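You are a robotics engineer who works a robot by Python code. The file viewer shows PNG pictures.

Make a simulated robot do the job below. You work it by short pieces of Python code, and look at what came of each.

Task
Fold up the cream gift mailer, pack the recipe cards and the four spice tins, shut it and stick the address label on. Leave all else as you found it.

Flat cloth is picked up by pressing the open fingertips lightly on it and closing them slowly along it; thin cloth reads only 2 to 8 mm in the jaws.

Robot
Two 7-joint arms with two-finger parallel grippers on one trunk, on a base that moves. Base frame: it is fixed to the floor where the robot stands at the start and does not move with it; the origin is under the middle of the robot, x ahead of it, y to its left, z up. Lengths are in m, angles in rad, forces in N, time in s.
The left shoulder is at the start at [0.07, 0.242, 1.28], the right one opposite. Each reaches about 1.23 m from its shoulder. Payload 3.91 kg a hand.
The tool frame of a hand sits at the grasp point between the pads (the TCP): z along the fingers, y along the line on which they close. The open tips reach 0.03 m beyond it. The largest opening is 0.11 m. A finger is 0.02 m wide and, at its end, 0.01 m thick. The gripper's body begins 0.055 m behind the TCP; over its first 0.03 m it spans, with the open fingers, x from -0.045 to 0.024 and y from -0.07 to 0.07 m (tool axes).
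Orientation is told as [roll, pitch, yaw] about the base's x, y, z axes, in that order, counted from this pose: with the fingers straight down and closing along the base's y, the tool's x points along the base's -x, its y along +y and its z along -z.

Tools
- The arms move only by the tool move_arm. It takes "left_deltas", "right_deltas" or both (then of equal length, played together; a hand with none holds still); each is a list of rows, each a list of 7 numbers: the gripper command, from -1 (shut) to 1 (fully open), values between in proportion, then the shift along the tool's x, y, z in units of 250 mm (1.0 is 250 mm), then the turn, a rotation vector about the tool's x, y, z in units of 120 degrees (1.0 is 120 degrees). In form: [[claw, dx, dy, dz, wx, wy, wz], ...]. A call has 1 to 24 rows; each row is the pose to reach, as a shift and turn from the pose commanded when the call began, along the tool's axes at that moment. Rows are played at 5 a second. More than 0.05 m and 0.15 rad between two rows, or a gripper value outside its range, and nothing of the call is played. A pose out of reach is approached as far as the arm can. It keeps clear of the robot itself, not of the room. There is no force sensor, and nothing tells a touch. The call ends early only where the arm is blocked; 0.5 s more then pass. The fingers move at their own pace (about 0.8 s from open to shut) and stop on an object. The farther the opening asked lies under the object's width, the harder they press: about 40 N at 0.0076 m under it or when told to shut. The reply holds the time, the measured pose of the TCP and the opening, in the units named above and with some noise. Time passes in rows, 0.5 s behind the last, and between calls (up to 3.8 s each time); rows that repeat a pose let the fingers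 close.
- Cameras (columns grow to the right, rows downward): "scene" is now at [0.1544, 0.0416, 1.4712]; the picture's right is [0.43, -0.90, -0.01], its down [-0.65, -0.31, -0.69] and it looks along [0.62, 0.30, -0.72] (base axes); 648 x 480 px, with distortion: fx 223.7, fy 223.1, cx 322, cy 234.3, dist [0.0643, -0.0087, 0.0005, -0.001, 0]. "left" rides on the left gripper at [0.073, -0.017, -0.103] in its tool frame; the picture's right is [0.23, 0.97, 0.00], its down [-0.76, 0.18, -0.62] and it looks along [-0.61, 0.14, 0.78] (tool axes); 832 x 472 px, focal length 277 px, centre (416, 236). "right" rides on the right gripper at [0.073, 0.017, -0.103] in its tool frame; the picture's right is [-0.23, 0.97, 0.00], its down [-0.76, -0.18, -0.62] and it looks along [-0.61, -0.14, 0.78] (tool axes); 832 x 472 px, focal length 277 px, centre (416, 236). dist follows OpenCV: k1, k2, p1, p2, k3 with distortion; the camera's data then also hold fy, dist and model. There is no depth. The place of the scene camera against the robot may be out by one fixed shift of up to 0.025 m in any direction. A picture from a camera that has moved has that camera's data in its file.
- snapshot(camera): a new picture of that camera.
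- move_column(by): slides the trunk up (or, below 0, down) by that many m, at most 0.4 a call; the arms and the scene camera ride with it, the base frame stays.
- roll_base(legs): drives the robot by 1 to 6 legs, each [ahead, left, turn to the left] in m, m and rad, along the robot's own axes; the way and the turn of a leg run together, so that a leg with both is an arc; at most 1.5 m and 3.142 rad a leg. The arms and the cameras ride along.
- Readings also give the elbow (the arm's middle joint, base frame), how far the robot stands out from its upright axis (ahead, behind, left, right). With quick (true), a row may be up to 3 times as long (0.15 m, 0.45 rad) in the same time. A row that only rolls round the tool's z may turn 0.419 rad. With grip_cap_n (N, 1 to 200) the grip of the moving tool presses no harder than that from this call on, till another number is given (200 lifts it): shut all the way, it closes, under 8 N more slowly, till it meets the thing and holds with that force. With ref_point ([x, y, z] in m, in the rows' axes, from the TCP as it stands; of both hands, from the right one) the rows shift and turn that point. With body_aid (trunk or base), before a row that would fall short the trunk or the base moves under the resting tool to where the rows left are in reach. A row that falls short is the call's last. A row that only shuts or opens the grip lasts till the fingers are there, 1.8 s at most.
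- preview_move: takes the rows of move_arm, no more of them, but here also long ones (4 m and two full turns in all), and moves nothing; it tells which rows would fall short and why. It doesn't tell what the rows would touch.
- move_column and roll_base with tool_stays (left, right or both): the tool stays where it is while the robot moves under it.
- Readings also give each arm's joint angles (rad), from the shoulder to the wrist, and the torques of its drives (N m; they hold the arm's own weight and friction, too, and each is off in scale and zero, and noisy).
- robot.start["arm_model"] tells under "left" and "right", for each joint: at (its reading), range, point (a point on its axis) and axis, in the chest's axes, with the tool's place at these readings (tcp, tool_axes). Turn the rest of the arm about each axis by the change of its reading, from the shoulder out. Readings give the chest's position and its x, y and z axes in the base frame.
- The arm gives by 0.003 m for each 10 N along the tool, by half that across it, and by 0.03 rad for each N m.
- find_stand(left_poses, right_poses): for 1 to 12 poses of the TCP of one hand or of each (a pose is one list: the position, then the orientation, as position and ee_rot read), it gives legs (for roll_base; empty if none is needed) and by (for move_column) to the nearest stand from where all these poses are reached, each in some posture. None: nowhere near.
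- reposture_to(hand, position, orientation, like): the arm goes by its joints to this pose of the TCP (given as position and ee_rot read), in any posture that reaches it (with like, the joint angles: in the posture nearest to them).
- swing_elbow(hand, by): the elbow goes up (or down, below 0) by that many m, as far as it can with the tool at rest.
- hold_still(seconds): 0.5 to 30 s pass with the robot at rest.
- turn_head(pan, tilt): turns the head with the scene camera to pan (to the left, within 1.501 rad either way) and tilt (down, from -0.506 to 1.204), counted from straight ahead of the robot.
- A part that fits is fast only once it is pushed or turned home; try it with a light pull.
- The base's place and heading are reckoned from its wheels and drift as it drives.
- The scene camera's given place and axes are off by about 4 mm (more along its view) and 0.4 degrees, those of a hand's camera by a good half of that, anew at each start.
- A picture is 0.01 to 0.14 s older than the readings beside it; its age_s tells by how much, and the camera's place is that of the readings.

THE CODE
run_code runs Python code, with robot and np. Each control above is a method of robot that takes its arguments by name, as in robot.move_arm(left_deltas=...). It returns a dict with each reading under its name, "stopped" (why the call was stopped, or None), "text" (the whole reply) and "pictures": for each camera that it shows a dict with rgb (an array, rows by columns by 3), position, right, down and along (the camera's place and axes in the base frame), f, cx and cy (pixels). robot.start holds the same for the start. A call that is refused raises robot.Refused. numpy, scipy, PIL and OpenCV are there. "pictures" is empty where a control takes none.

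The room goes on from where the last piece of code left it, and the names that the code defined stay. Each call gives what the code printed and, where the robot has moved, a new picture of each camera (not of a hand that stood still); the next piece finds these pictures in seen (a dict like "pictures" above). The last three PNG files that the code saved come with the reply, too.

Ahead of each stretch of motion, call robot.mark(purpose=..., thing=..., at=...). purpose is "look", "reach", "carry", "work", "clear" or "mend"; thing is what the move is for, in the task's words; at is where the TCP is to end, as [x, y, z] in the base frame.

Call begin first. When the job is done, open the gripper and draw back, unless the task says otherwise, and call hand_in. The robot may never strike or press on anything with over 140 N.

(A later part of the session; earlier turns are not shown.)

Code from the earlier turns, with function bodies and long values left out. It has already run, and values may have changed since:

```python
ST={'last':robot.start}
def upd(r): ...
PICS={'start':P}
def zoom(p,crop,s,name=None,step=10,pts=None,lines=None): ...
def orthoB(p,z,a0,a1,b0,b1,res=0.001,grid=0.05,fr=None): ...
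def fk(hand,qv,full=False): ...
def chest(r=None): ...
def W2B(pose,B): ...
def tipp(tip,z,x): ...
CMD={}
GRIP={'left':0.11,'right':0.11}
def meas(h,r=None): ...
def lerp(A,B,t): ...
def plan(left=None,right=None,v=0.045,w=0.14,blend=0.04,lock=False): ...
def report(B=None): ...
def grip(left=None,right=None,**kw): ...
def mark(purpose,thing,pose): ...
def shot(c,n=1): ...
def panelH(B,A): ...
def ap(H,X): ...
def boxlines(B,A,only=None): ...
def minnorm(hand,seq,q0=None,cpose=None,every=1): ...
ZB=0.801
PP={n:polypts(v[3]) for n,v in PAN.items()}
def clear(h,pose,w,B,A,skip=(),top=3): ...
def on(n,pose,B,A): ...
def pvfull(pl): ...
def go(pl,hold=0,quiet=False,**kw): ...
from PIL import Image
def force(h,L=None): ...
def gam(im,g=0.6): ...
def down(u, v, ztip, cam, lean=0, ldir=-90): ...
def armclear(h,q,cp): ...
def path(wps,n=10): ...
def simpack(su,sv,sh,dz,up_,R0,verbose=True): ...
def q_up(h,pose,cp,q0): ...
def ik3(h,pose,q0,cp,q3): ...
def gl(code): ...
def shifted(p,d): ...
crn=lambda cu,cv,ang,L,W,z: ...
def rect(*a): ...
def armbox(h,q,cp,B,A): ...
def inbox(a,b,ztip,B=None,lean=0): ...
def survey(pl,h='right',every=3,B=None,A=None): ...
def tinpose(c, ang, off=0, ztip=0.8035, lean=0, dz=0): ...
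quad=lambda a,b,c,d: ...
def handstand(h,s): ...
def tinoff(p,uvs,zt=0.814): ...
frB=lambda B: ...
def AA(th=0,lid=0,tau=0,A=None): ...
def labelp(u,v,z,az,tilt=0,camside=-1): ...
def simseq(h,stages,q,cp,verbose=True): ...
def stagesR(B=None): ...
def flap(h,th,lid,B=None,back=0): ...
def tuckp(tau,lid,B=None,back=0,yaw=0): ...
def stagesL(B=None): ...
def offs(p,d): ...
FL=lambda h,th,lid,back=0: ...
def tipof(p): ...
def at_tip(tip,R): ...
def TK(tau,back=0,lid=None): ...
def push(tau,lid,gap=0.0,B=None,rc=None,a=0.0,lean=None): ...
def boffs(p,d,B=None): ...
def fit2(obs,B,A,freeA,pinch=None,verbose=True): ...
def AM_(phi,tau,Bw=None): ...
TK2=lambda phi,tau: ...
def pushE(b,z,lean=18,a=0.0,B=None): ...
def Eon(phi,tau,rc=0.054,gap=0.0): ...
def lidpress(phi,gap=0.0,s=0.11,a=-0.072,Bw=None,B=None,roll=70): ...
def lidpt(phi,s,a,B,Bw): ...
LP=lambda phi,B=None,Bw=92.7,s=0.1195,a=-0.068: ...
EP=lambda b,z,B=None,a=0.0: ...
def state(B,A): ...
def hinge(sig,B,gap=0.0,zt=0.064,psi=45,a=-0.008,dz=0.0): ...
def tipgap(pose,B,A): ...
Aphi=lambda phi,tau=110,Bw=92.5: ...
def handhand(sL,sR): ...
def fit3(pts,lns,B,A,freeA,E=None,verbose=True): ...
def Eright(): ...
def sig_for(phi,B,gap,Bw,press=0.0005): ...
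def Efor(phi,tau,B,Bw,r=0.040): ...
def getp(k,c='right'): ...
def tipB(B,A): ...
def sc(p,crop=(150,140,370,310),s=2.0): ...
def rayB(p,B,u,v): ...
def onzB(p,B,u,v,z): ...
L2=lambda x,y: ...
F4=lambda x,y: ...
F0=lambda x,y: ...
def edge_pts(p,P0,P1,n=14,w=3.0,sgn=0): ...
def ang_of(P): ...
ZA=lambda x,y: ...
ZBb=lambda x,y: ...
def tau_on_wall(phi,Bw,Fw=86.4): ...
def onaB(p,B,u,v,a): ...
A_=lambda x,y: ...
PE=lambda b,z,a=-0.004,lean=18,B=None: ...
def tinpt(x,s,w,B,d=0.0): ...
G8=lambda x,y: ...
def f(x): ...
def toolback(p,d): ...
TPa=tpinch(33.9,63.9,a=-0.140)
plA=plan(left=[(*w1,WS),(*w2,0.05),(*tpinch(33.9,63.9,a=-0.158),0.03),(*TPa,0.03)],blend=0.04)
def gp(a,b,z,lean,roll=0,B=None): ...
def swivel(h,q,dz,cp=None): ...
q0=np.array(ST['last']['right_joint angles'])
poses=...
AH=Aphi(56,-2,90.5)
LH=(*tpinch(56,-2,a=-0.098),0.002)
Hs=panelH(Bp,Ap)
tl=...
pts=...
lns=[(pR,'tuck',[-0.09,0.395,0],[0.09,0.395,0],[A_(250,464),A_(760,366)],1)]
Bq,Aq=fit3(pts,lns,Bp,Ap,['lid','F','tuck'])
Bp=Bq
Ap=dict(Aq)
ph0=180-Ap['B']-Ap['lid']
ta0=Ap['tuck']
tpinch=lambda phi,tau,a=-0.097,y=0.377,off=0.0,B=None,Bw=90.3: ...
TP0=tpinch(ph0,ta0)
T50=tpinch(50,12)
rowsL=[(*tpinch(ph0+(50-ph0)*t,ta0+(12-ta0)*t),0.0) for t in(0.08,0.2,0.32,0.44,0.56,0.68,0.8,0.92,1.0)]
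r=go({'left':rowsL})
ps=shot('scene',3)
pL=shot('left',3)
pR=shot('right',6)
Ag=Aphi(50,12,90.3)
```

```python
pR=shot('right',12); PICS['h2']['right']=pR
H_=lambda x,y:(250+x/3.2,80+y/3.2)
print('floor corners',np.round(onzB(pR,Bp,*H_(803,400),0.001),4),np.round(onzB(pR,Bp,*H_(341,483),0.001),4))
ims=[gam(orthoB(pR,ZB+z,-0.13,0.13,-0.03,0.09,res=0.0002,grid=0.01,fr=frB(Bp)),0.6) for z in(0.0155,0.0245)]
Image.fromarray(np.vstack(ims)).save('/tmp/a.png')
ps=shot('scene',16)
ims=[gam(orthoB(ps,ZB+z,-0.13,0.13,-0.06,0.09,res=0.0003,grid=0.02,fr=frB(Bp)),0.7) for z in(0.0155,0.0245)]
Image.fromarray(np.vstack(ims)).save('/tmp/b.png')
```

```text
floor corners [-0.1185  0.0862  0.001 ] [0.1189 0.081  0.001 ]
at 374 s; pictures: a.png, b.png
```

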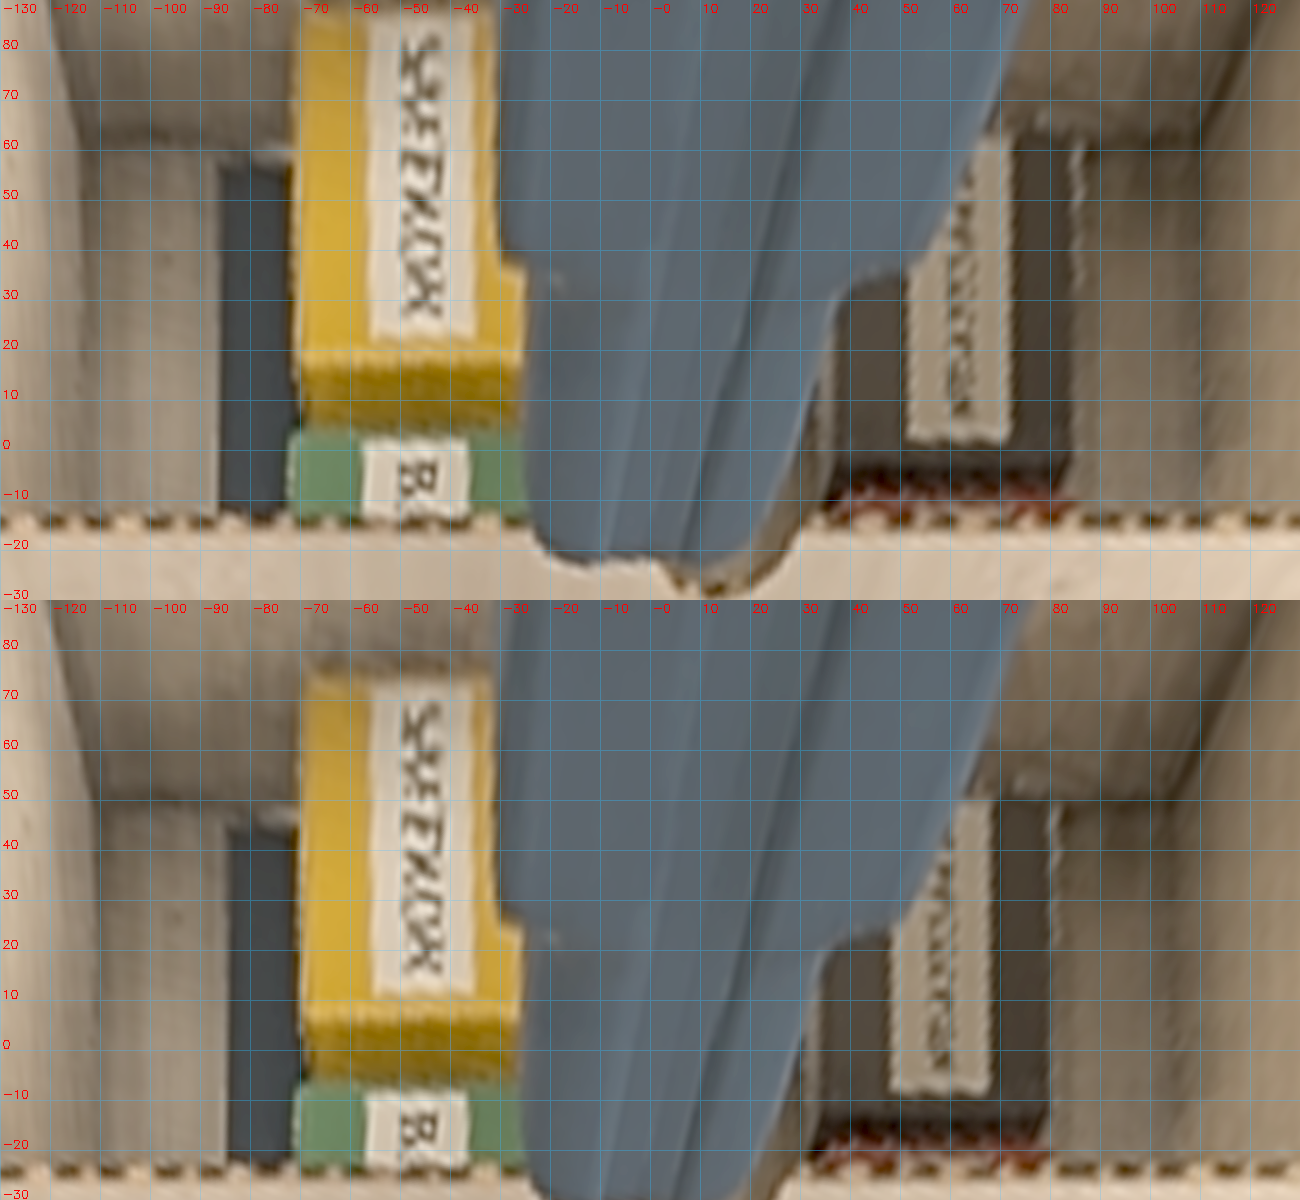

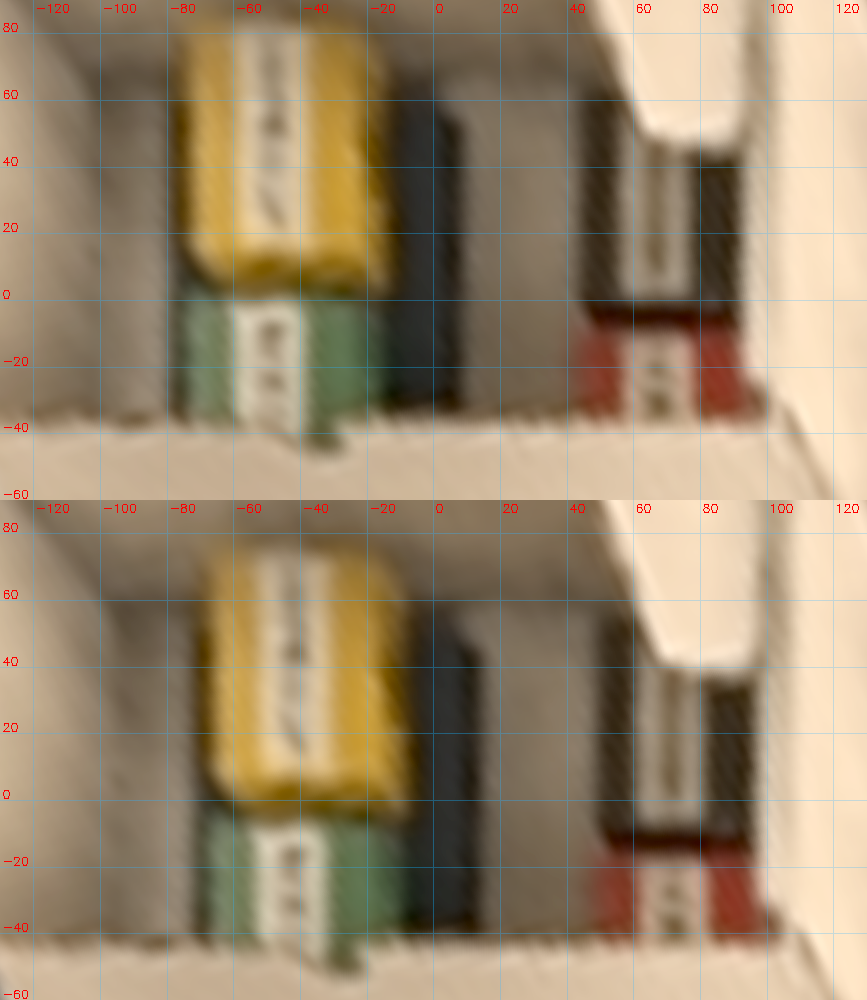

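```python
GB0=gp(-0.047,-0.040,0.0172,23); GB1=gp(-0.047,-0.023,0.0172,23); OVB=gp(-0.047,-0.077,0.108,22)
mark('mend','spice tins',CMD['right'])
r=upd(robot.swing_elbow(hand='right',by=0.18)); print(r['stopped']); report()
T56=tpinch(56,-2); AH=Aphi(56,-2,90.3); LH=(*T56,0.002)
pr=plan(right=[(*gp(-0.040,-0.115,0.140,21),0.066),(*OVB,0.066),(*gp(-0.047,-0.052,0.046,23),0.066),(*GB0,0.066)],blend=0.03,v=0.04)['right']
plB={'right':pr,'left':[(*lerp(CMD['left'],T56,t)[:2],0.0) for t in(0.4,0.85)]+[(*T56,0.0)]*(len(pr)-2)}
q=np.array(ST['last']['right_joint angles']); prev=CMD['right']
for s in pr+[(*GB1,0.048)]:
    q=minnorm('right',path([prev,s[:2]],3),q,every=0)[-1]; prev=s[:2]
    print(np.round(W2B((tipof(s),np.eye(3)),Bp)[0],3),round(s[2],3),clear('right',s[:2],s[2],Bp,AH,top=3),handhand(LH,s),armbox('right',q,chest(),Bp,AH),np.round(q,2))
print(pvfull(plB))
```

```text
None
left tcp(table) [0.0527 0.0594 1.038 ] err mm [-0.1 -0.1  0.1] deg [ 0.2 -0.  -0.2] grip 0.0019 q [ 1.67  1.16 -2.02  1.67  0.07  1.38  0.29] tau [35.31, -3.28, 24.31, 2.16, 1.76, 0.16, -0.16] elbow [-0.07 -0.46  1.22]
right tcp(table) [ 0.1772 -0.0216  0.9907] err mm [-1.  -0.6 -0.6] deg [0.2 0.2 0.3] grip 0.0 q [ 2.25 -0.28 -2.16  1.83 -1.33  0.93 -0.96] tau [37.22, 16.15, 9.73, -9.31, -0.37, 0.24, -0.17] elbow [0.53 0.08 1.51]
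clock 375.5 chest z 1.2121
[-0.028 -0.151  0.156] 0.017 [(95, 'tuck', 'block'), (97, 'F', 'tip+'), (117, 'dL', 'tip+')] 0.093 (0.148, 'tuck') [ 2.22 -0.28 -2.19  1.79 -1.33  0.92 -1.  ]
[-0.035 -0.13   0.146] 0.045 [(76, 'tuck', 'block'), (77, 'F', 'tip+'), (86, 'dL', 'tip+')] 0.072 (0.125, 'tuck') [ 2.19 -0.28 -2.22  1.75 -1.34  0.92 -1.03]
[-0.043 -0.1    0.127] 0.066 [(48, 'F', 'tip+'), (54, 'dL', 'tip+'), (57, 'tuck', 'block')] 0.048 (0.092, 'tuck') [ 2.15 -0.29 -2.25  1.7  -1.36  0.91 -1.06]
[-0.046 -0.075  0.1  ] 0.066 [(15, 'F', 'tip+'), (33, 'iL', 'tip+'), (33, 'sL', 'tip+')] 0.037 (0.062, 'tuck') [ 2.11 -0.3  -2.3   1.65 -1.39  0.89 -1.06]
[-0.047 -0.06   0.066] 0.066 [(6, 'F', 'fin+'), (21, 'iL', 'fin+'), (21, 'sL', 'fin+')] 0.033 (0.045, 'tuck') [ 2.06 -0.32 -2.35  1.61 -1.43  0.86 -1.05]
[-0.047 -0.046  0.031] 0.066 [(5, 'F', 'fin+'), (19, 'dL', 'block'), (21, 'iL', 'fin+')] 0.031 (0.042, 'tuck') [ 2.01 -0.34 -2.39  1.57 -1.46  0.83 -1.04]
[-0.047 -0.04   0.017] 0.066 [(5, 'F', 'fin+'), (12, 'base', 'tip-'), (14, 'iL', 'body')] 0.031 (0.036, 'tuck') [ 1.99 -0.35 -2.41  1.56 -1.47  0.83 -1.04]
[-0.047 -0.023  0.017] 0.048 [(6, 'F', 'body'), (11, 'iL', 'body'), (11, 'sL', 'body')] 0.017 (0.021, 'tuck') [ 1.97 -0.33 -2.41  1.53 -1.47  0.82 -1.08]
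every row is in reach
at 375 s; pictures: scene
```

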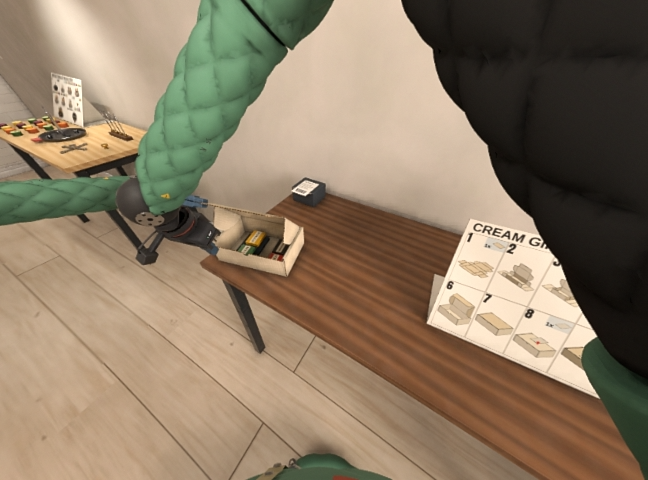

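```python
GB0=gp(-0.047,-0.039,0.0175,23); GB1=gp(-0.047,-0.022,0.0177,23); OVB=gp(-0.047,-0.071,0.108,22)
pr=plan(right=[(*gp(-0.040,-0.112,0.140,21),0.066),(*OVB,0.066),(*gp(-0.047,-0.049,0.046,23),0.066),(*GB0,0.066)],blend=0.03,v=0.04)['right']
plB={'right':pr,'left':[(*lerp(CMD['left'],T56,t)[:2],0.0) for t in(0.4,0.85)]+[(*T56,0.0)]*(len(pr)-2)}
mark('mend','bay leaf tin',GB0)
r=go(plB); print(force('left'),force('right'))
ps=shot('scene',3); pR=shot('right',4); PICS['h3']=dict(scene=ps,right=pR)
zoom(ps,(180,150,320,290),6,'/tmp/a.png')
Image.fromarray(gam(pR['rgb'],0.65)).resize((1248,708),Image.BICUBIC).save('/tmp/b.png')
```

```text
Traceback (most recent call last):
  File "code244", line 5, in <module>
    r=go(plB); print(force('left'),force('right'))
  File "code60", line 19, in go
    r=run(part,quiet=True,**kw)
  File "code32", line 6, in run
    r=upd(robot.move_arm(**{h+'_deltas':torows(CMD[h],s[a:b]) for h,s in pl.items()},**kw))
          ~~~~~~~~~~~~~~^^^^^^^^^^^^^^^^^^^^^^^^^^^^^^^^^^^^^^^^^^^^^^^^^^^^^^^^^^^^^^^^^^
Refused: row 2 steps farther than a row can; nothing moved
at 375 s; pictures: scene
```

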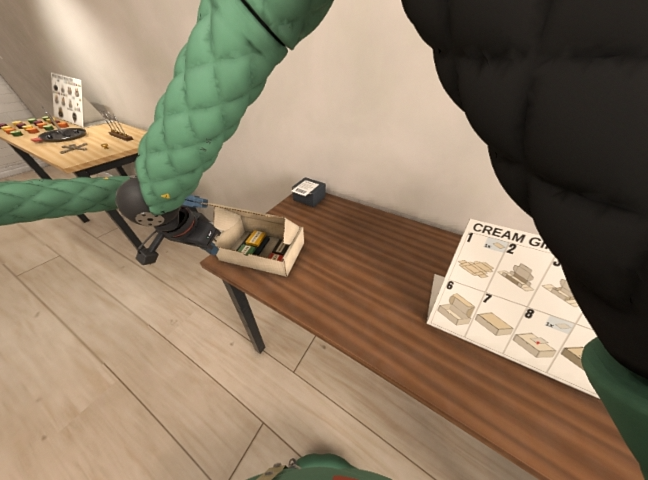

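```python
plB={'right':pr,'left':[(*tpinch(50+6*t,12-14*t),0.0) for t in(0.3,0.65,1.0)]+[(*T56,0.0)]*(len(pr)-3)}
mark('mend','bay leaf tin',GB0)
r=go(plB); print(force('left'),force('right'))
ps=shot('scene',3); pR=shot('right',4); PICS['h3']=dict(scene=ps,right=pR)
zoom(ps,(180,150,320,290),6,'/tmp/a.png')
Image.fromarray(gam(pR['rgb'],0.65)).resize((1248,708),Image.BICUBIC).save('/tmp/b.png')
```

```text
left tcp(table) [0.0476 0.0861 1.0612] err mm [ 1.4 -0.5  0.2] deg [ 0.3  0.2 -0.3] grip 0.0019 q [ 1.74  1.11 -2.07  1.63  0.12  1.38  0.64] tau [37.33, -6.24, 24.76, 1.9, 2.01, 0.5, -0.2] elbow [-0.07 -0.43  1.24]
right tcp(table) [0.1266 0.0932 0.8458] err mm [-0.4  0.1 -0.3] deg [-0.  -0.2  0.1] grip 0.0654 q [ 1.77 -0.16 -2.14  1.58 -1.77  1.15 -1.04] tau [45.71, 5.54, 16.51, -3.53, -0.08, 0.26, -0.31] elbow [0.53 0.21 1.3 ]
clock 377.2 chest z 1.2122
[-0.  -0.9  0.3] [-0.9  0.3 -0.2]
at 377 s; pictures: scene, right, left, a.png, b.png
```

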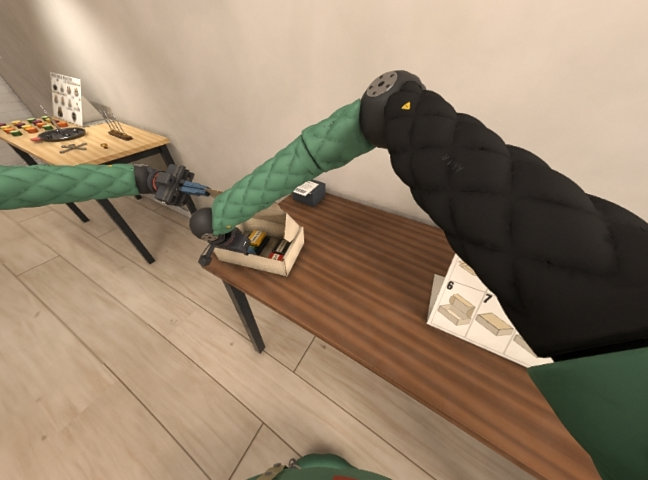

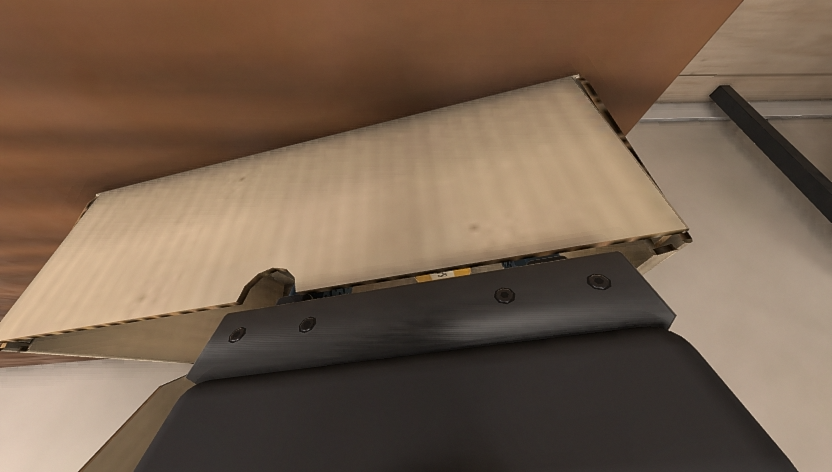

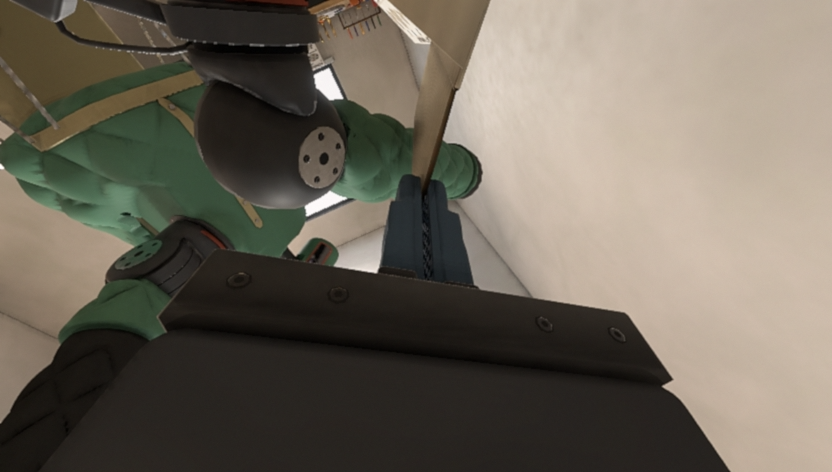

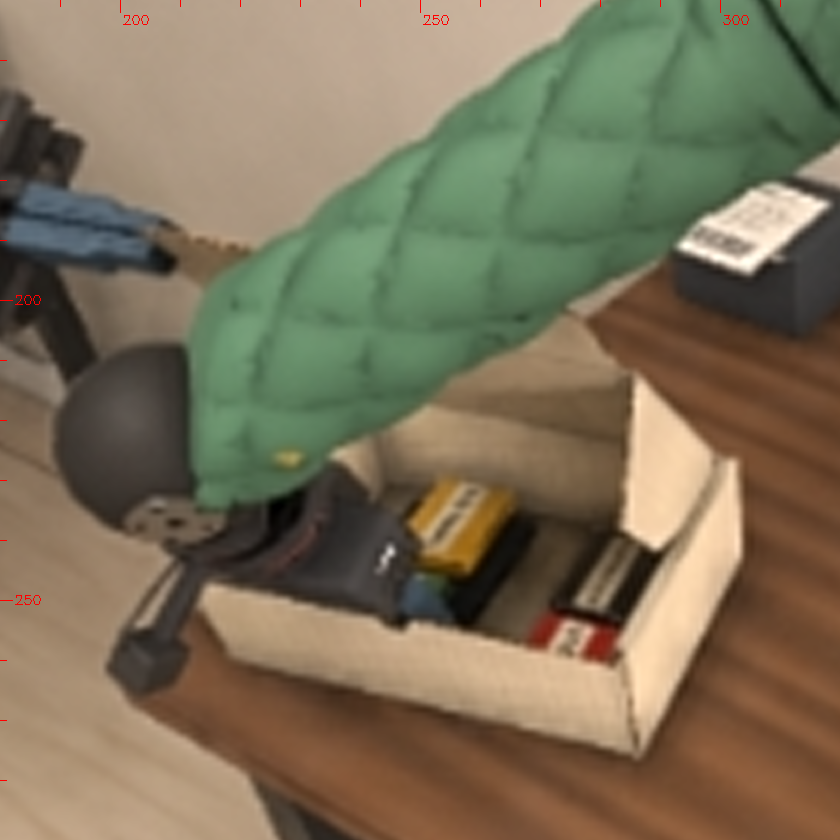

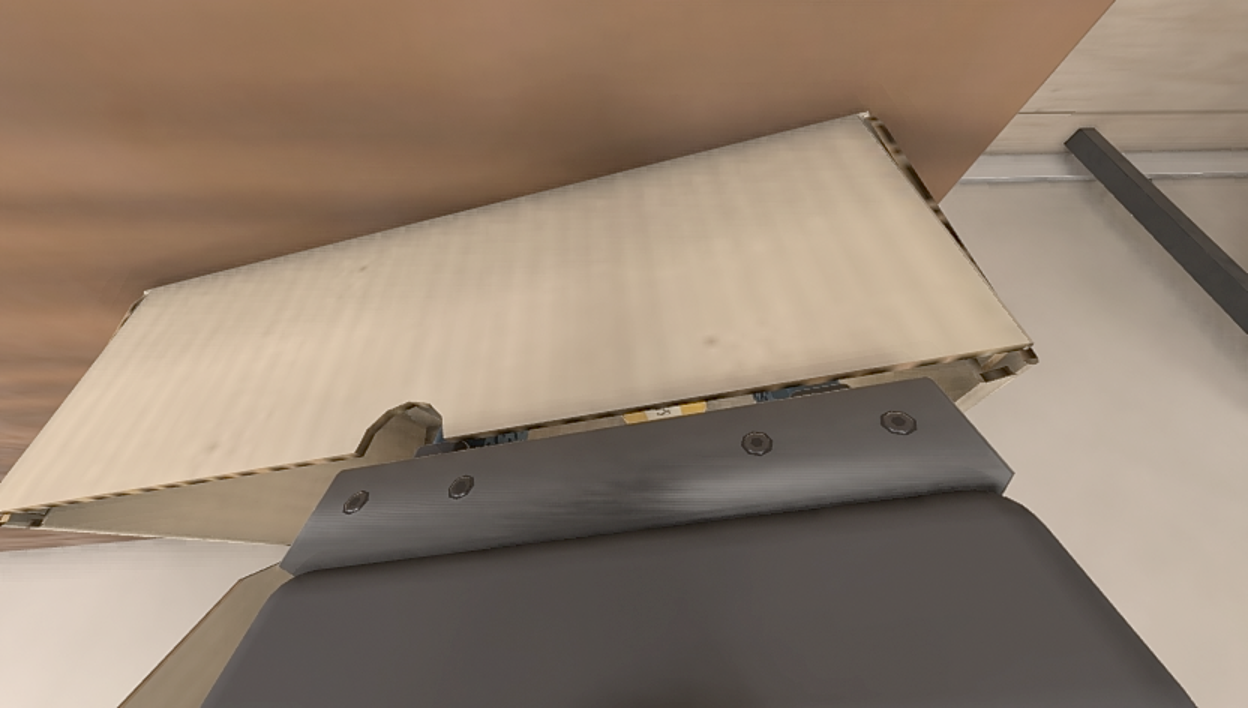

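```python
q=np.array(ST['last']['right_joint angles']); print(armbox('right',q,chest(),Bp,AH))
for nm,p_ in(('GB1',GB1),('26',gp(-0.047,-0.022,0.018,26)),('pap0',gp(0.056,-0.046,0.0095,16,2)),('pap1',gp(0.056,-0.032,0.0095,16,2)),('pap1b',gp(0.056,-0.032,0.0105,18,0)),('pap1c',gp(0.050,-0.032,0.0105,18,-3))):
    qq=minnorm('right',path([CMD['right'],p_],4),q,every=0)[-1]
    print(nm,[armbox('right',qq,chest(),Bp,Aphi(*hd,90.3))[0] for hd in((56,-2),(56,-10),(59,-2),(59,-10))],clear('right',p_,0.066,Bp,AH,top=3))
pL=shot('left',4); pp_,RR_w,pts_,axs_=fk('right',q,True); X=chest()[0]+pts_@chest()[1].T
# true width of the forearm near the wrist, from the left camera
zoom(dict(pL,rgb=gam(pL['rgb'],0.6)),(180,40,500,250),4,'/tmp/a.png',lines=[(X[5],X[3])],pts=[X[5]+(X[3]-X[5])*t for t in(0,0.1,0.2,0.3,0.4)])
print([round(float((X[5]+(X[3]-X[5])*t-pL['position'])@pL['along']),3) for t in(0,0.1,0.2,0.3,0.4)],np.linalg.norm(X[3]-X[5]))
print([np.round(W2B((X[5]+(X[3]-X[5])*t,np.eye(3)),Bp)[0],3).tolist() for t in(0,0.1,0.2,0.3,0.4)])
```

```text
(0.022, 'tuck')
GB1 [-0.0, 0.006, 0.007, 0.014] [(7, 'F', 'body'), (11, 'dL', 'body'), (11, 'iL', 'body')]
26 [0.007, 0.014, 0.015, 0.022] [(2, 'F', 'body'), (10, 'iL', 'body'), (10, 'sL', 'body')]
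pap0 [0.004, 0.012, 0.014, 0.022] [(4, 'F', 'body'), (5, 'base', 'tip+'), (6, 'table', 'tip+')]
pap1 [-0.007, 0.001, 0.003, 0.011] [(4, 'F', 'body'), (4, 'base', 'tip+'), (5, 'tuck', 'wrist')]
pap1b [0.001, 0.009, 0.011, 0.019] [(2, 'F', 'body'), (3, 'iR', 'body'), (3, 'sR', 'body')]
pap1c [0.002, 0.011, 0.013, 0.021] [(0, 'F', 'body'), (4, 'base', 'tip-'), (4, 'iR', 'body')]
[0.188, 0.234, 0.28, 0.326, 0.372] 0.5005245274514709
[[-0.046, -0.136, 0.226], [-0.005, -0.126, 0.254], [0.036, -0.116, 0.281], [0.077, -0.106, 0.308], [0.117, -0.096, 0.335]]
at 377 s; pictures: a.png
```

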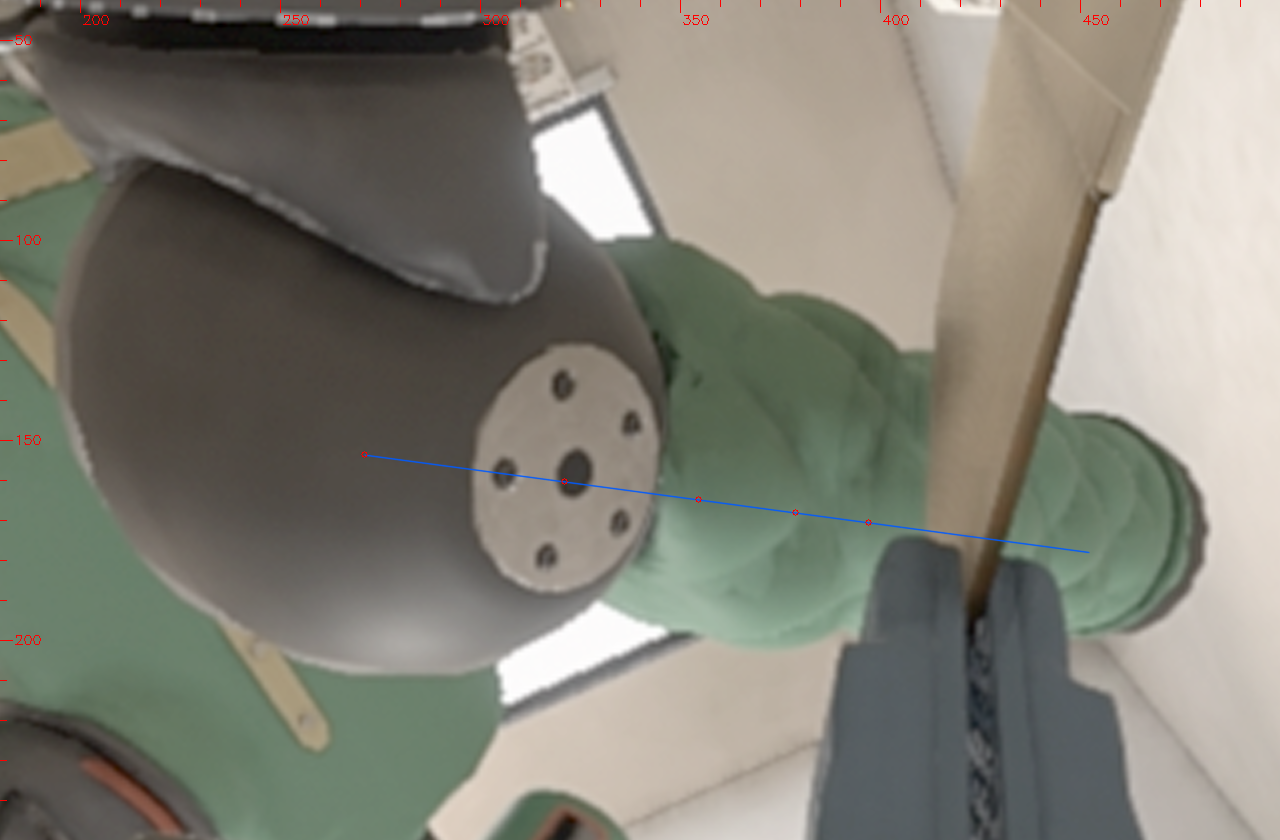

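```python
T58=tpinch(58,-7); AH=Aphi(58,-7,90.3)
GB1=gp(-0.047,-0.022,0.0185,24.5)
mark('mend','bay leaf tin',GB1)
r=grip(right=0.036,grip_cap_n=15,quiet=True); print('grip',r['right_grip_width'],force('right'))
assert 0.042<r['right_grip_width']<0.052
pl={'right':[(*lerp(GB0,GB1,t)[:2],0.036) for t in(0.2,0.65,1.0)],'left':[(*lerp(CMD['left'],T58,t)[:2],0.0) for t in(0.55,1,1)]}
r=go(pl); print(force('left'),force('right'))
ps=shot('scene',6); pL=shot('left',2); PICS['h4']=dict(scene=ps,left=pL)
zoom(ps,(180,150,320,290),6,'/tmp/a.png')
```

```text
grip 0.0496 [0.  0.1 2.5]
left tcp(table) [0.0437 0.0962 1.0665] err mm [-0.  -0.7 -0.8] deg [-0.1 -0.1 -0. ] grip 0.0019 q [ 1.76  1.09 -2.09  1.61  0.14  1.39  0.77] tau [39.52, -6.19, 26.05, 1.51, 1.61, 0.48, -0.35] elbow [-0.07 -0.42  1.25]
right tcp(table) [0.1238 0.1082 0.8452] err mm [ 0.7 -0.7 -1.6] deg [-0.1 -0.1  0.1] grip 0.0496 q [ 1.77 -0.15 -2.14  1.57 -1.78  1.15 -1.04] tau [47.75, 4.19, 15.17, -3.34, -0.42, 0.33, -0.35] elbow [0.53 0.21 1.3 ]
clock 380.6 chest z 1.212
[ 0.1 -0.2 -1.1] [-1.   0.6 -0.2]
at 381 s; pictures: scene, right, left, a.png
```

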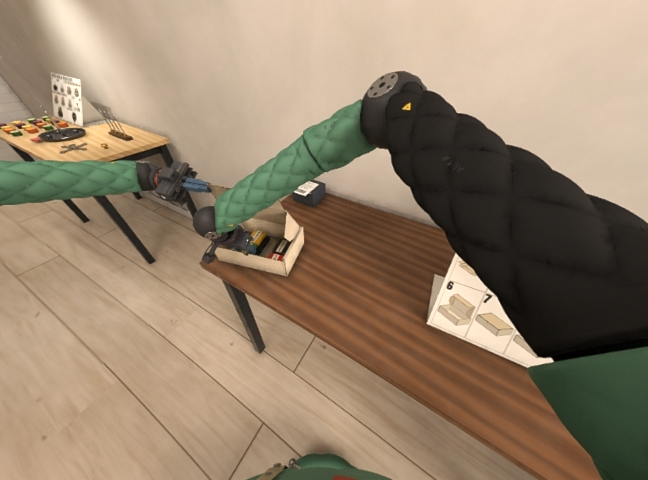

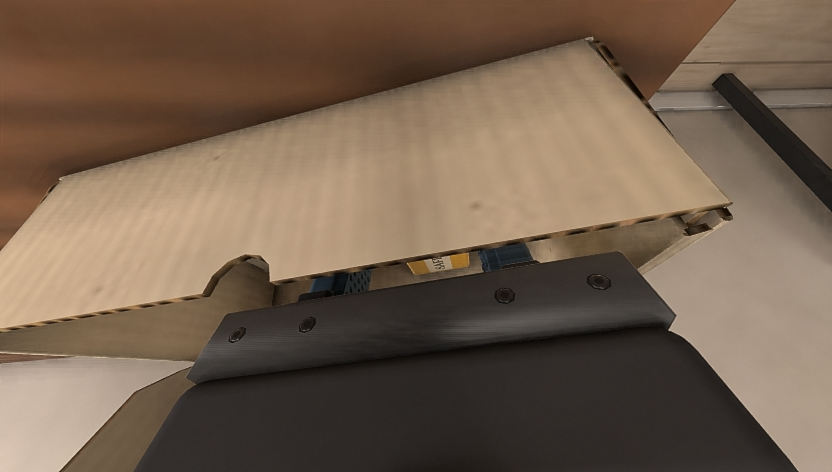

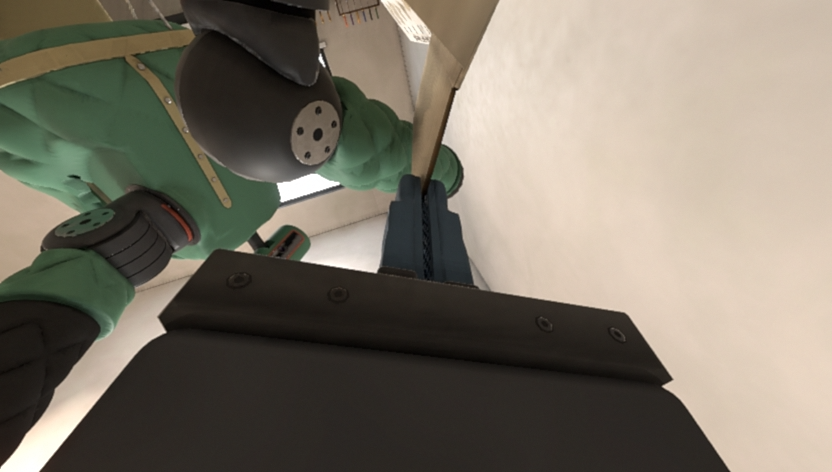

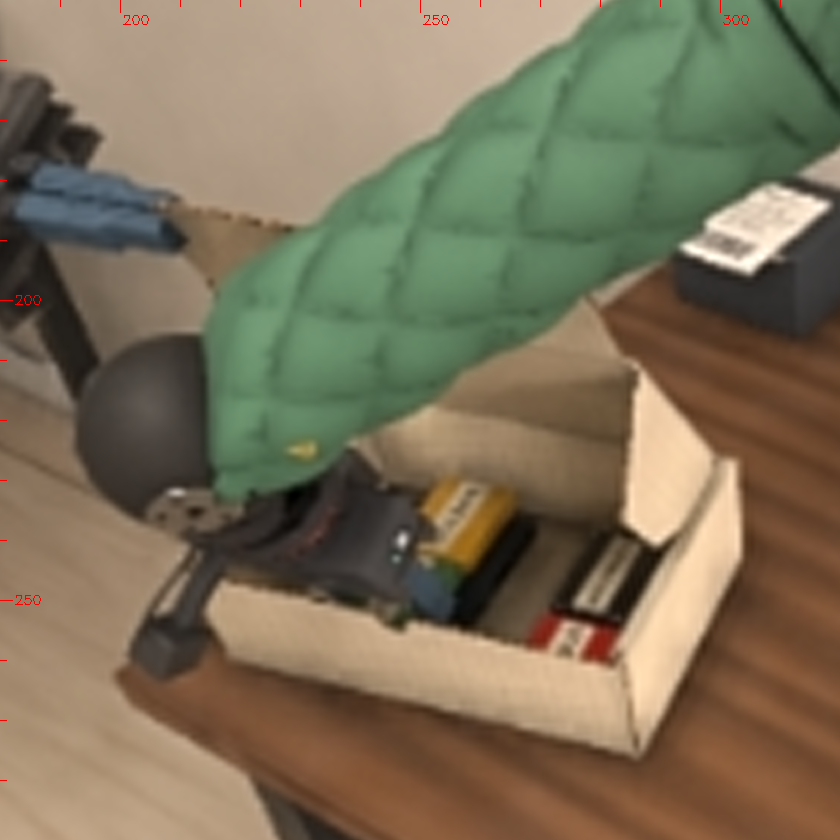

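```python
GP0=gp(0.057,-0.046,0.0100,16.5,1.5); GP1=gp(0.056,-0.032,0.0103,17.5,1.5)
wps=[(*gp(-0.047,-0.036,0.040,24),0.070),(*gp(0.057,-0.050,0.040,18,1.5),0.070),(*GP0,0.070)]
G_keep=GRIP['right']; GRIP['right']=0.070
pr=plan(right=wps,blend=0.012,v=0.034)['right']; GRIP['right']=G_keep
q=np.array(ST['last']['right_joint angles']); prev=CMD['right']; LH=(*T58,0.002)
for s in pr+[(*GP1,0.05)]:
    q=minnorm('right',path([prev,s[:2]],3),q,every=0)[-1]; prev=s[:2]
    print(np.round(W2B((tipof(s),np.eye(3)),Bp)[0],3),round(s[2],3),clear('right',s[:2],s[2],Bp,AH,top=4),handhand(LH,s),armbox('right',q,chest(),Bp,AH)[0])
print(pvfull({'right':pr}))
```

```text
[-0.046 -0.032  0.034] 0.07 [(18, 'F', 'fin+'), (19, 'dL', 'body'), (19, 'iL', 'fin+'), (19, 'sL', 'fin+')] 0.035 0.024
[-0.02 -0.04  0.04] 0.07 [(15, 'F', 'fin+'), (35, 'base', 'tip+'), (37, 'table', 'tip+'), (39, 'dL', 'body')] 0.042 0.027
[ 0.01  -0.044  0.04 ] 0.07 [(13, 'F', 'fin+'), (35, 'base', 'tip+'), (37, 'table', 'tip+'), (40, 'tuck', 'wrist')] 0.061 0.025
[ 0.04  -0.048  0.04 ] 0.07 [(10, 'F', 'fin+'), (27, 'dR', 'body'), (27, 'iR', 'fin-'), (28, 'sR', 'fin-')] 0.085 0.026
[ 0.057 -0.048  0.022] 0.07 [(7, 'F', 'fin+'), (10, 'iR', 'fin-'), (12, 'sR', 'fin-'), (14, 'dR', 'block')] 0.099 0.021
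[ 0.057 -0.046  0.01 ] 0.07 [(4, 'F', 'body'), (5, 'base', 'tip+'), (7, 'table', 'tip+'), (8, 'iR', 'body')] 0.099 0.018
[ 0.056 -0.032  0.01 ] 0.05 [(2, 'F', 'body'), (5, 'base', 'tip+'), (6, 'iR', 'body'), (6, 'sR', 'body')] 0.096 0.009
every row is in reach
at 381 s; pictures: scene
```

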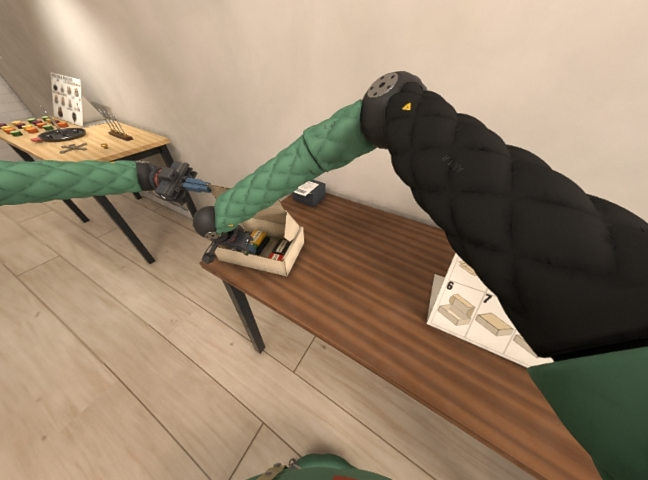

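```python
mark('mend','paprika tin',GP0)
r=grip(right=0.070,quiet=True)
pr=[(*x,0.070) for x in(gp(-0.047,-0.033,0.038,24),gp(-0.022,-0.040,0.045,22.5),gp(0.012,-0.045,0.045,20.5,0.5),gp(0.044,-0.049,0.042,18.5,1),gp(0.057,-0.048,0.028,17.3,1.5),GP0)]
r=go({'right':pr}); print(force('left'),force('right'))
ps=shot('scene',8); PICS['h5']=dict(scene=ps)
zoom(ps,(180,150,320,290),6,'/tmp/a.png')
```

```text
left tcp(table) [0.0449 0.096  1.0686] err mm [ 1.2 -1.   1.3] deg [-0.   0.   0.1] grip 0.0019 q [ 1.76  1.1  -2.09  1.61  0.14  1.39  0.77] tau [38.27, -7.88, 24.56, 0.66, 1.44, 0.29, -0.27] elbow [-0.07 -0.42  1.25]
right tcp(table) [0.228  0.1126 0.8381] err mm [-0.2 -1.1 -1.7] deg [0.4 0.2 0.1] grip 0.0704 q [ 1.78  0.01 -2.15  1.78 -1.76  1.12 -1.03] tau [48.12, 3.3, 16.3, -2.12, -0.04, -0.01, -0.3] elbow [0.6  0.26 1.31]
clock 383.0 chest z 1.2135
[ 0.9 -2.9  1.4] [-0.4  0.4 -1.7]
at 383 s; pictures: scene, right, a.png
```

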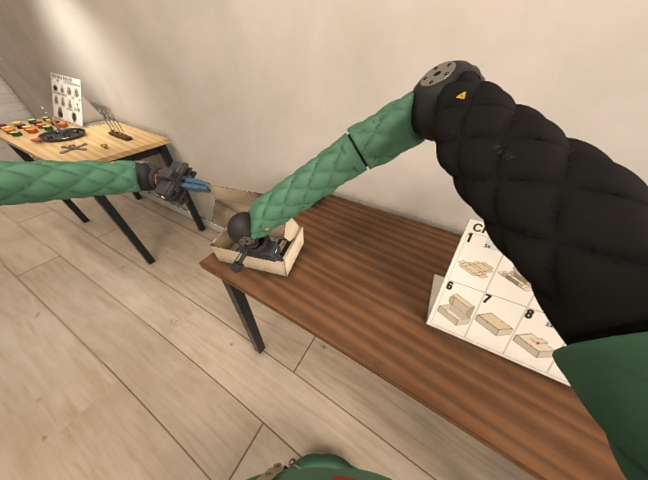

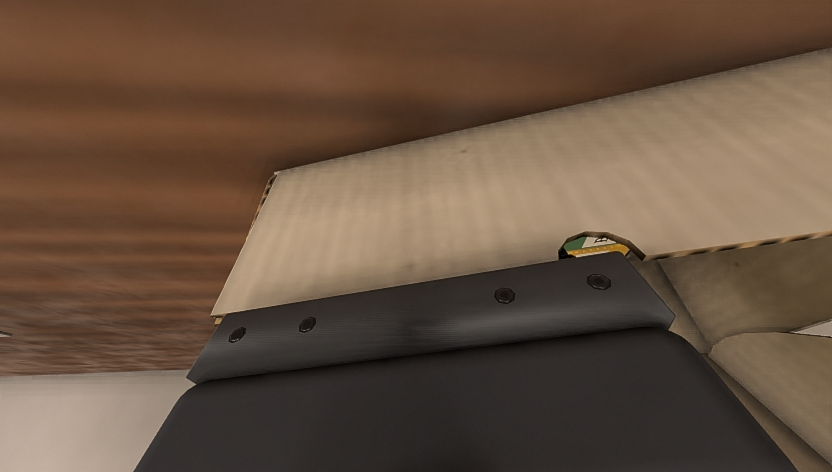

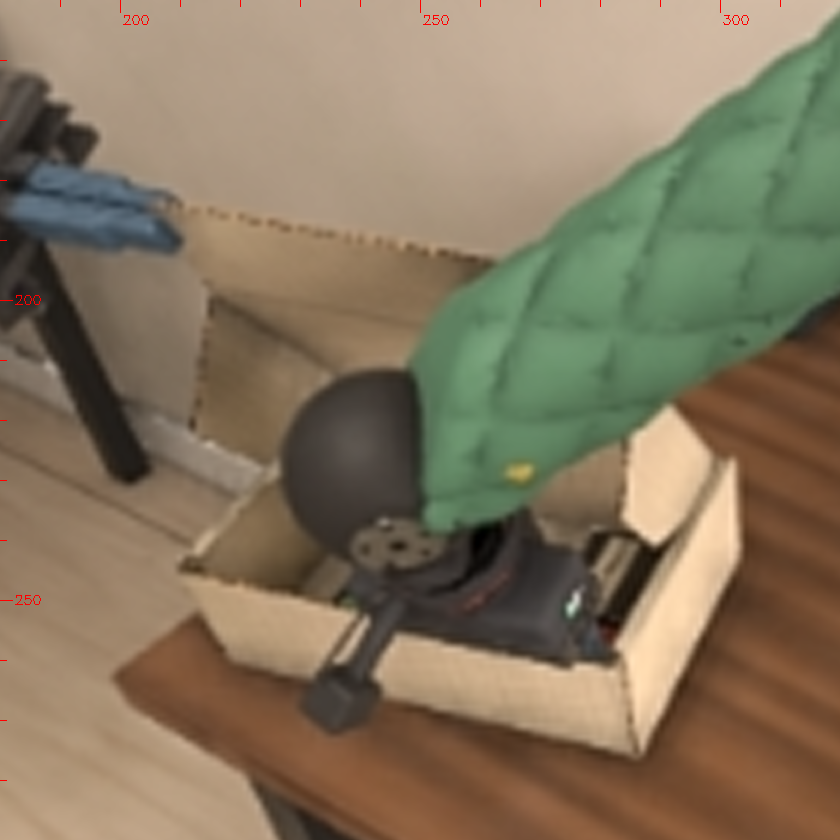

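```python
GP1=gp(0.056,-0.031,0.0120,17,1.5)
mark('mend','paprika tin',GP1)
r=grip(right=0.036,quiet=True); print('grip',r['right_grip_width'],force('right'))
assert 0.042<r['right_grip_width']<0.054
r=go({'right':[(*lerp(GP0,GP1,t)[:2],0.036) for t in(0.3,0.75,1.0)]}); print(force('left'),force('right'))
ps=shot('scene',8); PICS['h6']=dict(scene=ps)
zoom(ps,(180,150,320,290),6,'/tmp/a.png')
```

```text
grip 0.0494 [-1.2  0.6  1.1]
left tcp(table) [0.0447 0.0965 1.0685] err mm [ 1.  -0.5  1.2] deg [-0.   0.1  0.5] grip 0.0019 q [ 1.76  1.1  -2.09  1.61  0.14  1.38  0.77] tau [38.57, -5.71, 23.5, 2.39, 1.23, 0.76, -0.31] elbow [-0.07 -0.43  1.25]
right tcp(table) [0.2238 0.1268 0.8419] err mm [ 0.1 -1.   0.2] deg [0.3 0.1 0.2] grip 0.0494 q [ 1.78  0.02 -2.15  1.76 -1.76  1.12 -1.06] tau [48.89, 3.95, 16.78, -3.59, -0.2, -0.1, -0.18] elbow [0.61 0.26 1.31]
clock 386.4 chest z 1.2134
[-0.9  2.4  0.9] [ 1.2 -0.9 -1.6]
at 386 s; pictures: scene, right, a.png
```

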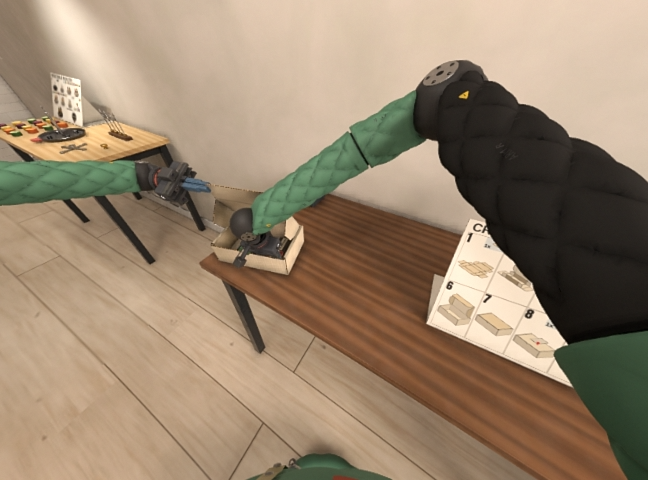

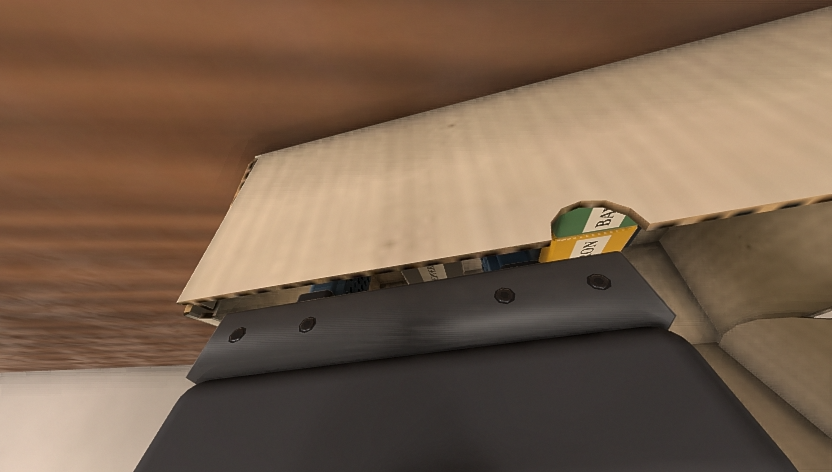

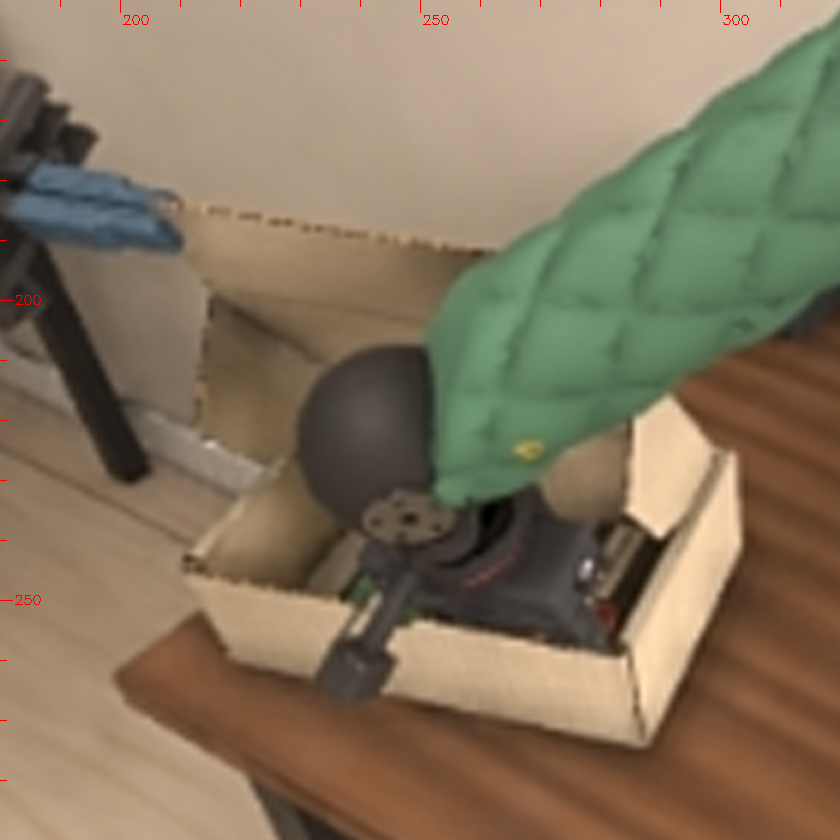

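```python
pa=seen['right']; pR=shot('right',6); PICS['h6']['right']=pR
pts=[(pR,'F',[0.1247,-0.0812,0],256,156.5,1.5),(pR,'F',[0.1247,-0.1614,0],178,301,1.5),(pR,'F',[-0.0114,-0.1614,0],648,225,2)]
lns=[(pR,'F',[0.1,-0.0812,-0.001],[-0.1,-0.0812,-0.001],[(300,146),(800,14)],1.5)]
Bq,Aq=fit3(pts,lns,Bp,dict(AH,F=86.5),['F'])
t=meas('right'); print('tip in old frame',np.round(W2B((tipof(t),np.eye(3)),Bp)[0],4),'in new frame',np.round(W2B((tipof(t),np.eye(3)),Bq)[0],4))
# same fit for the picture before the slide, to take out the camera's bias
p5=PICS['h3']['right']
B5,A5_=fit3([(p5,'F',[0.1247,-0.0812,0],97,194.5,1.5),(p5,'F',[-0.1247,-0.0812,0],577,75,1.5),(p5,'F',[-0.1247,-0.1614,0],687,230,2),(p5,'F',[0.0114,-0.1614,0],237,303,2)],[],Bp,dict(AH,F=86.5),['F'])
print(np.round(Bp[:3],4))
zoom(dict(pR,rgb=gam(pR['rgb'],0.6)),(150,120,832,380),1.9,'/tmp/a.png',lines=boxlines(Bq,Aq,['F']))
```

```text
B [ 0.1589  0.1626 15.6416] {'F': 84.6} res [ 2.7  0.1 -1.5  1.4  0.2  1.2  1.1  0.3]
tip in old frame [ 0.0558 -0.0318  0.0123] in new frame [ 0.0539 -0.0431  0.0123]
B [ 0.159  0.158 13.739] {'F': 85.9} res [ 0.8 -2.1 -2.3 -0.4  0.5 -0.3  0.9 -0.5]
[ 0.1607  0.1535 13.5803]
at 386 s; pictures: a.png
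```

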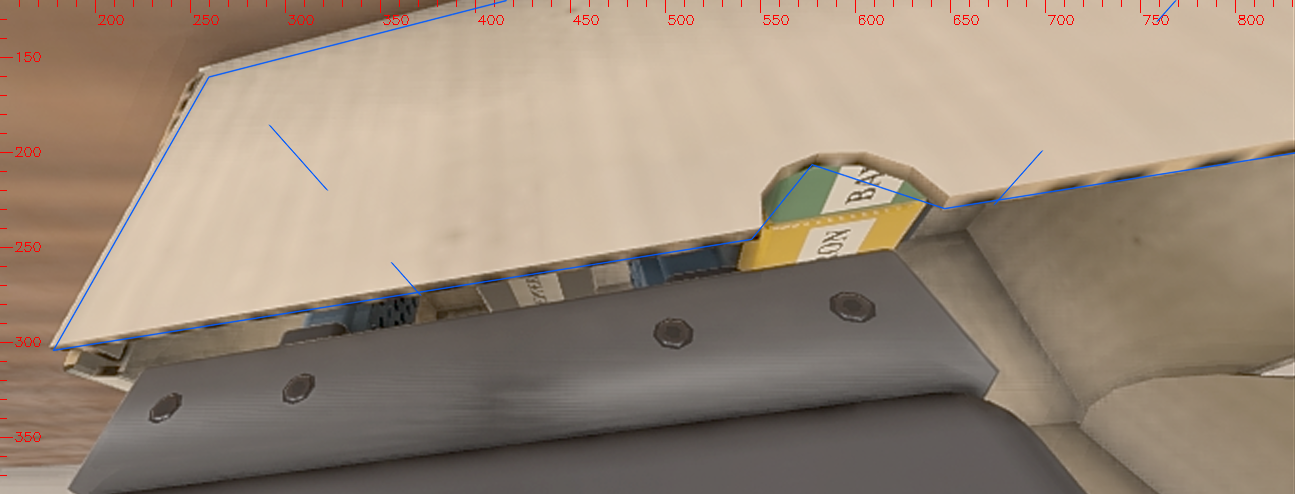

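```python
WR=PE(-0.150,0.160,a=-0.004,lean=19)
mark('clear','paprika tin',WR)
r=grip(right=0.064,quiet=True)
wps=[(*gp(0.056,-0.045,0.045,17.5,1),0.064),(*gp(0.050,-0.066,0.108,18),0.05),(*gp(0.025,-0.115,0.145,18.5),0.02),(*WR,0.0)]
pr=plan(right=wps,blend=0.025,v=0.042)['right']
q=np.array(ST['last']['right_joint angles']); prev=CMD['right']; ok=True
for s in pr:
    q=minnorm('right',path([prev,s[:2]],3),q,every=0)[-1]; prev=s[:2]; cl=clear('right',s[:2],s[2],Bq,dict(AH,F=85.5),top=2); ab=armbox('right',q,chest(),Bp,AH)[0]
    print(np.round(W2B((tipof(s),np.eye(3)),Bp)[0],3),round(s[2],3),cl,ab); ok&=cl[0][0]>=1 and ab>0.008
print(ok)
```

```text
[ 0.056 -0.04   0.032] 0.064 [(8, 'F', 'fin-'), (16, 'dR', 'block')] 0.016
[ 0.054 -0.052  0.067] 0.059 [(7, 'F', 'fin-'), (22, 'iR', 'fin-')] 0.032
[ 0.05  -0.065  0.1  ] 0.051 [(16, 'F', 'tip-'), (42, 'iR', 'tip-')] 0.05
[ 0.038 -0.089  0.125] 0.036 [(46, 'F', 'tip+'), (63, 'tuck', 'block')] 0.081
[ 0.023 -0.117  0.144] 0.02 [(72, 'F', 'tip+'), (83, 'tuck', 'block')] 0.115
[ 0.004 -0.146  0.154] 0.005 [(96, 'F', 'tip+'), (109, 'tuck', 'block')] 0.147
[-0.004 -0.158  0.157] 0.0 [(106, 'F', 'tip+'), (120, 'tuck', 'block')] 0.159
True
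at 387 s; pictures: scene, right
```

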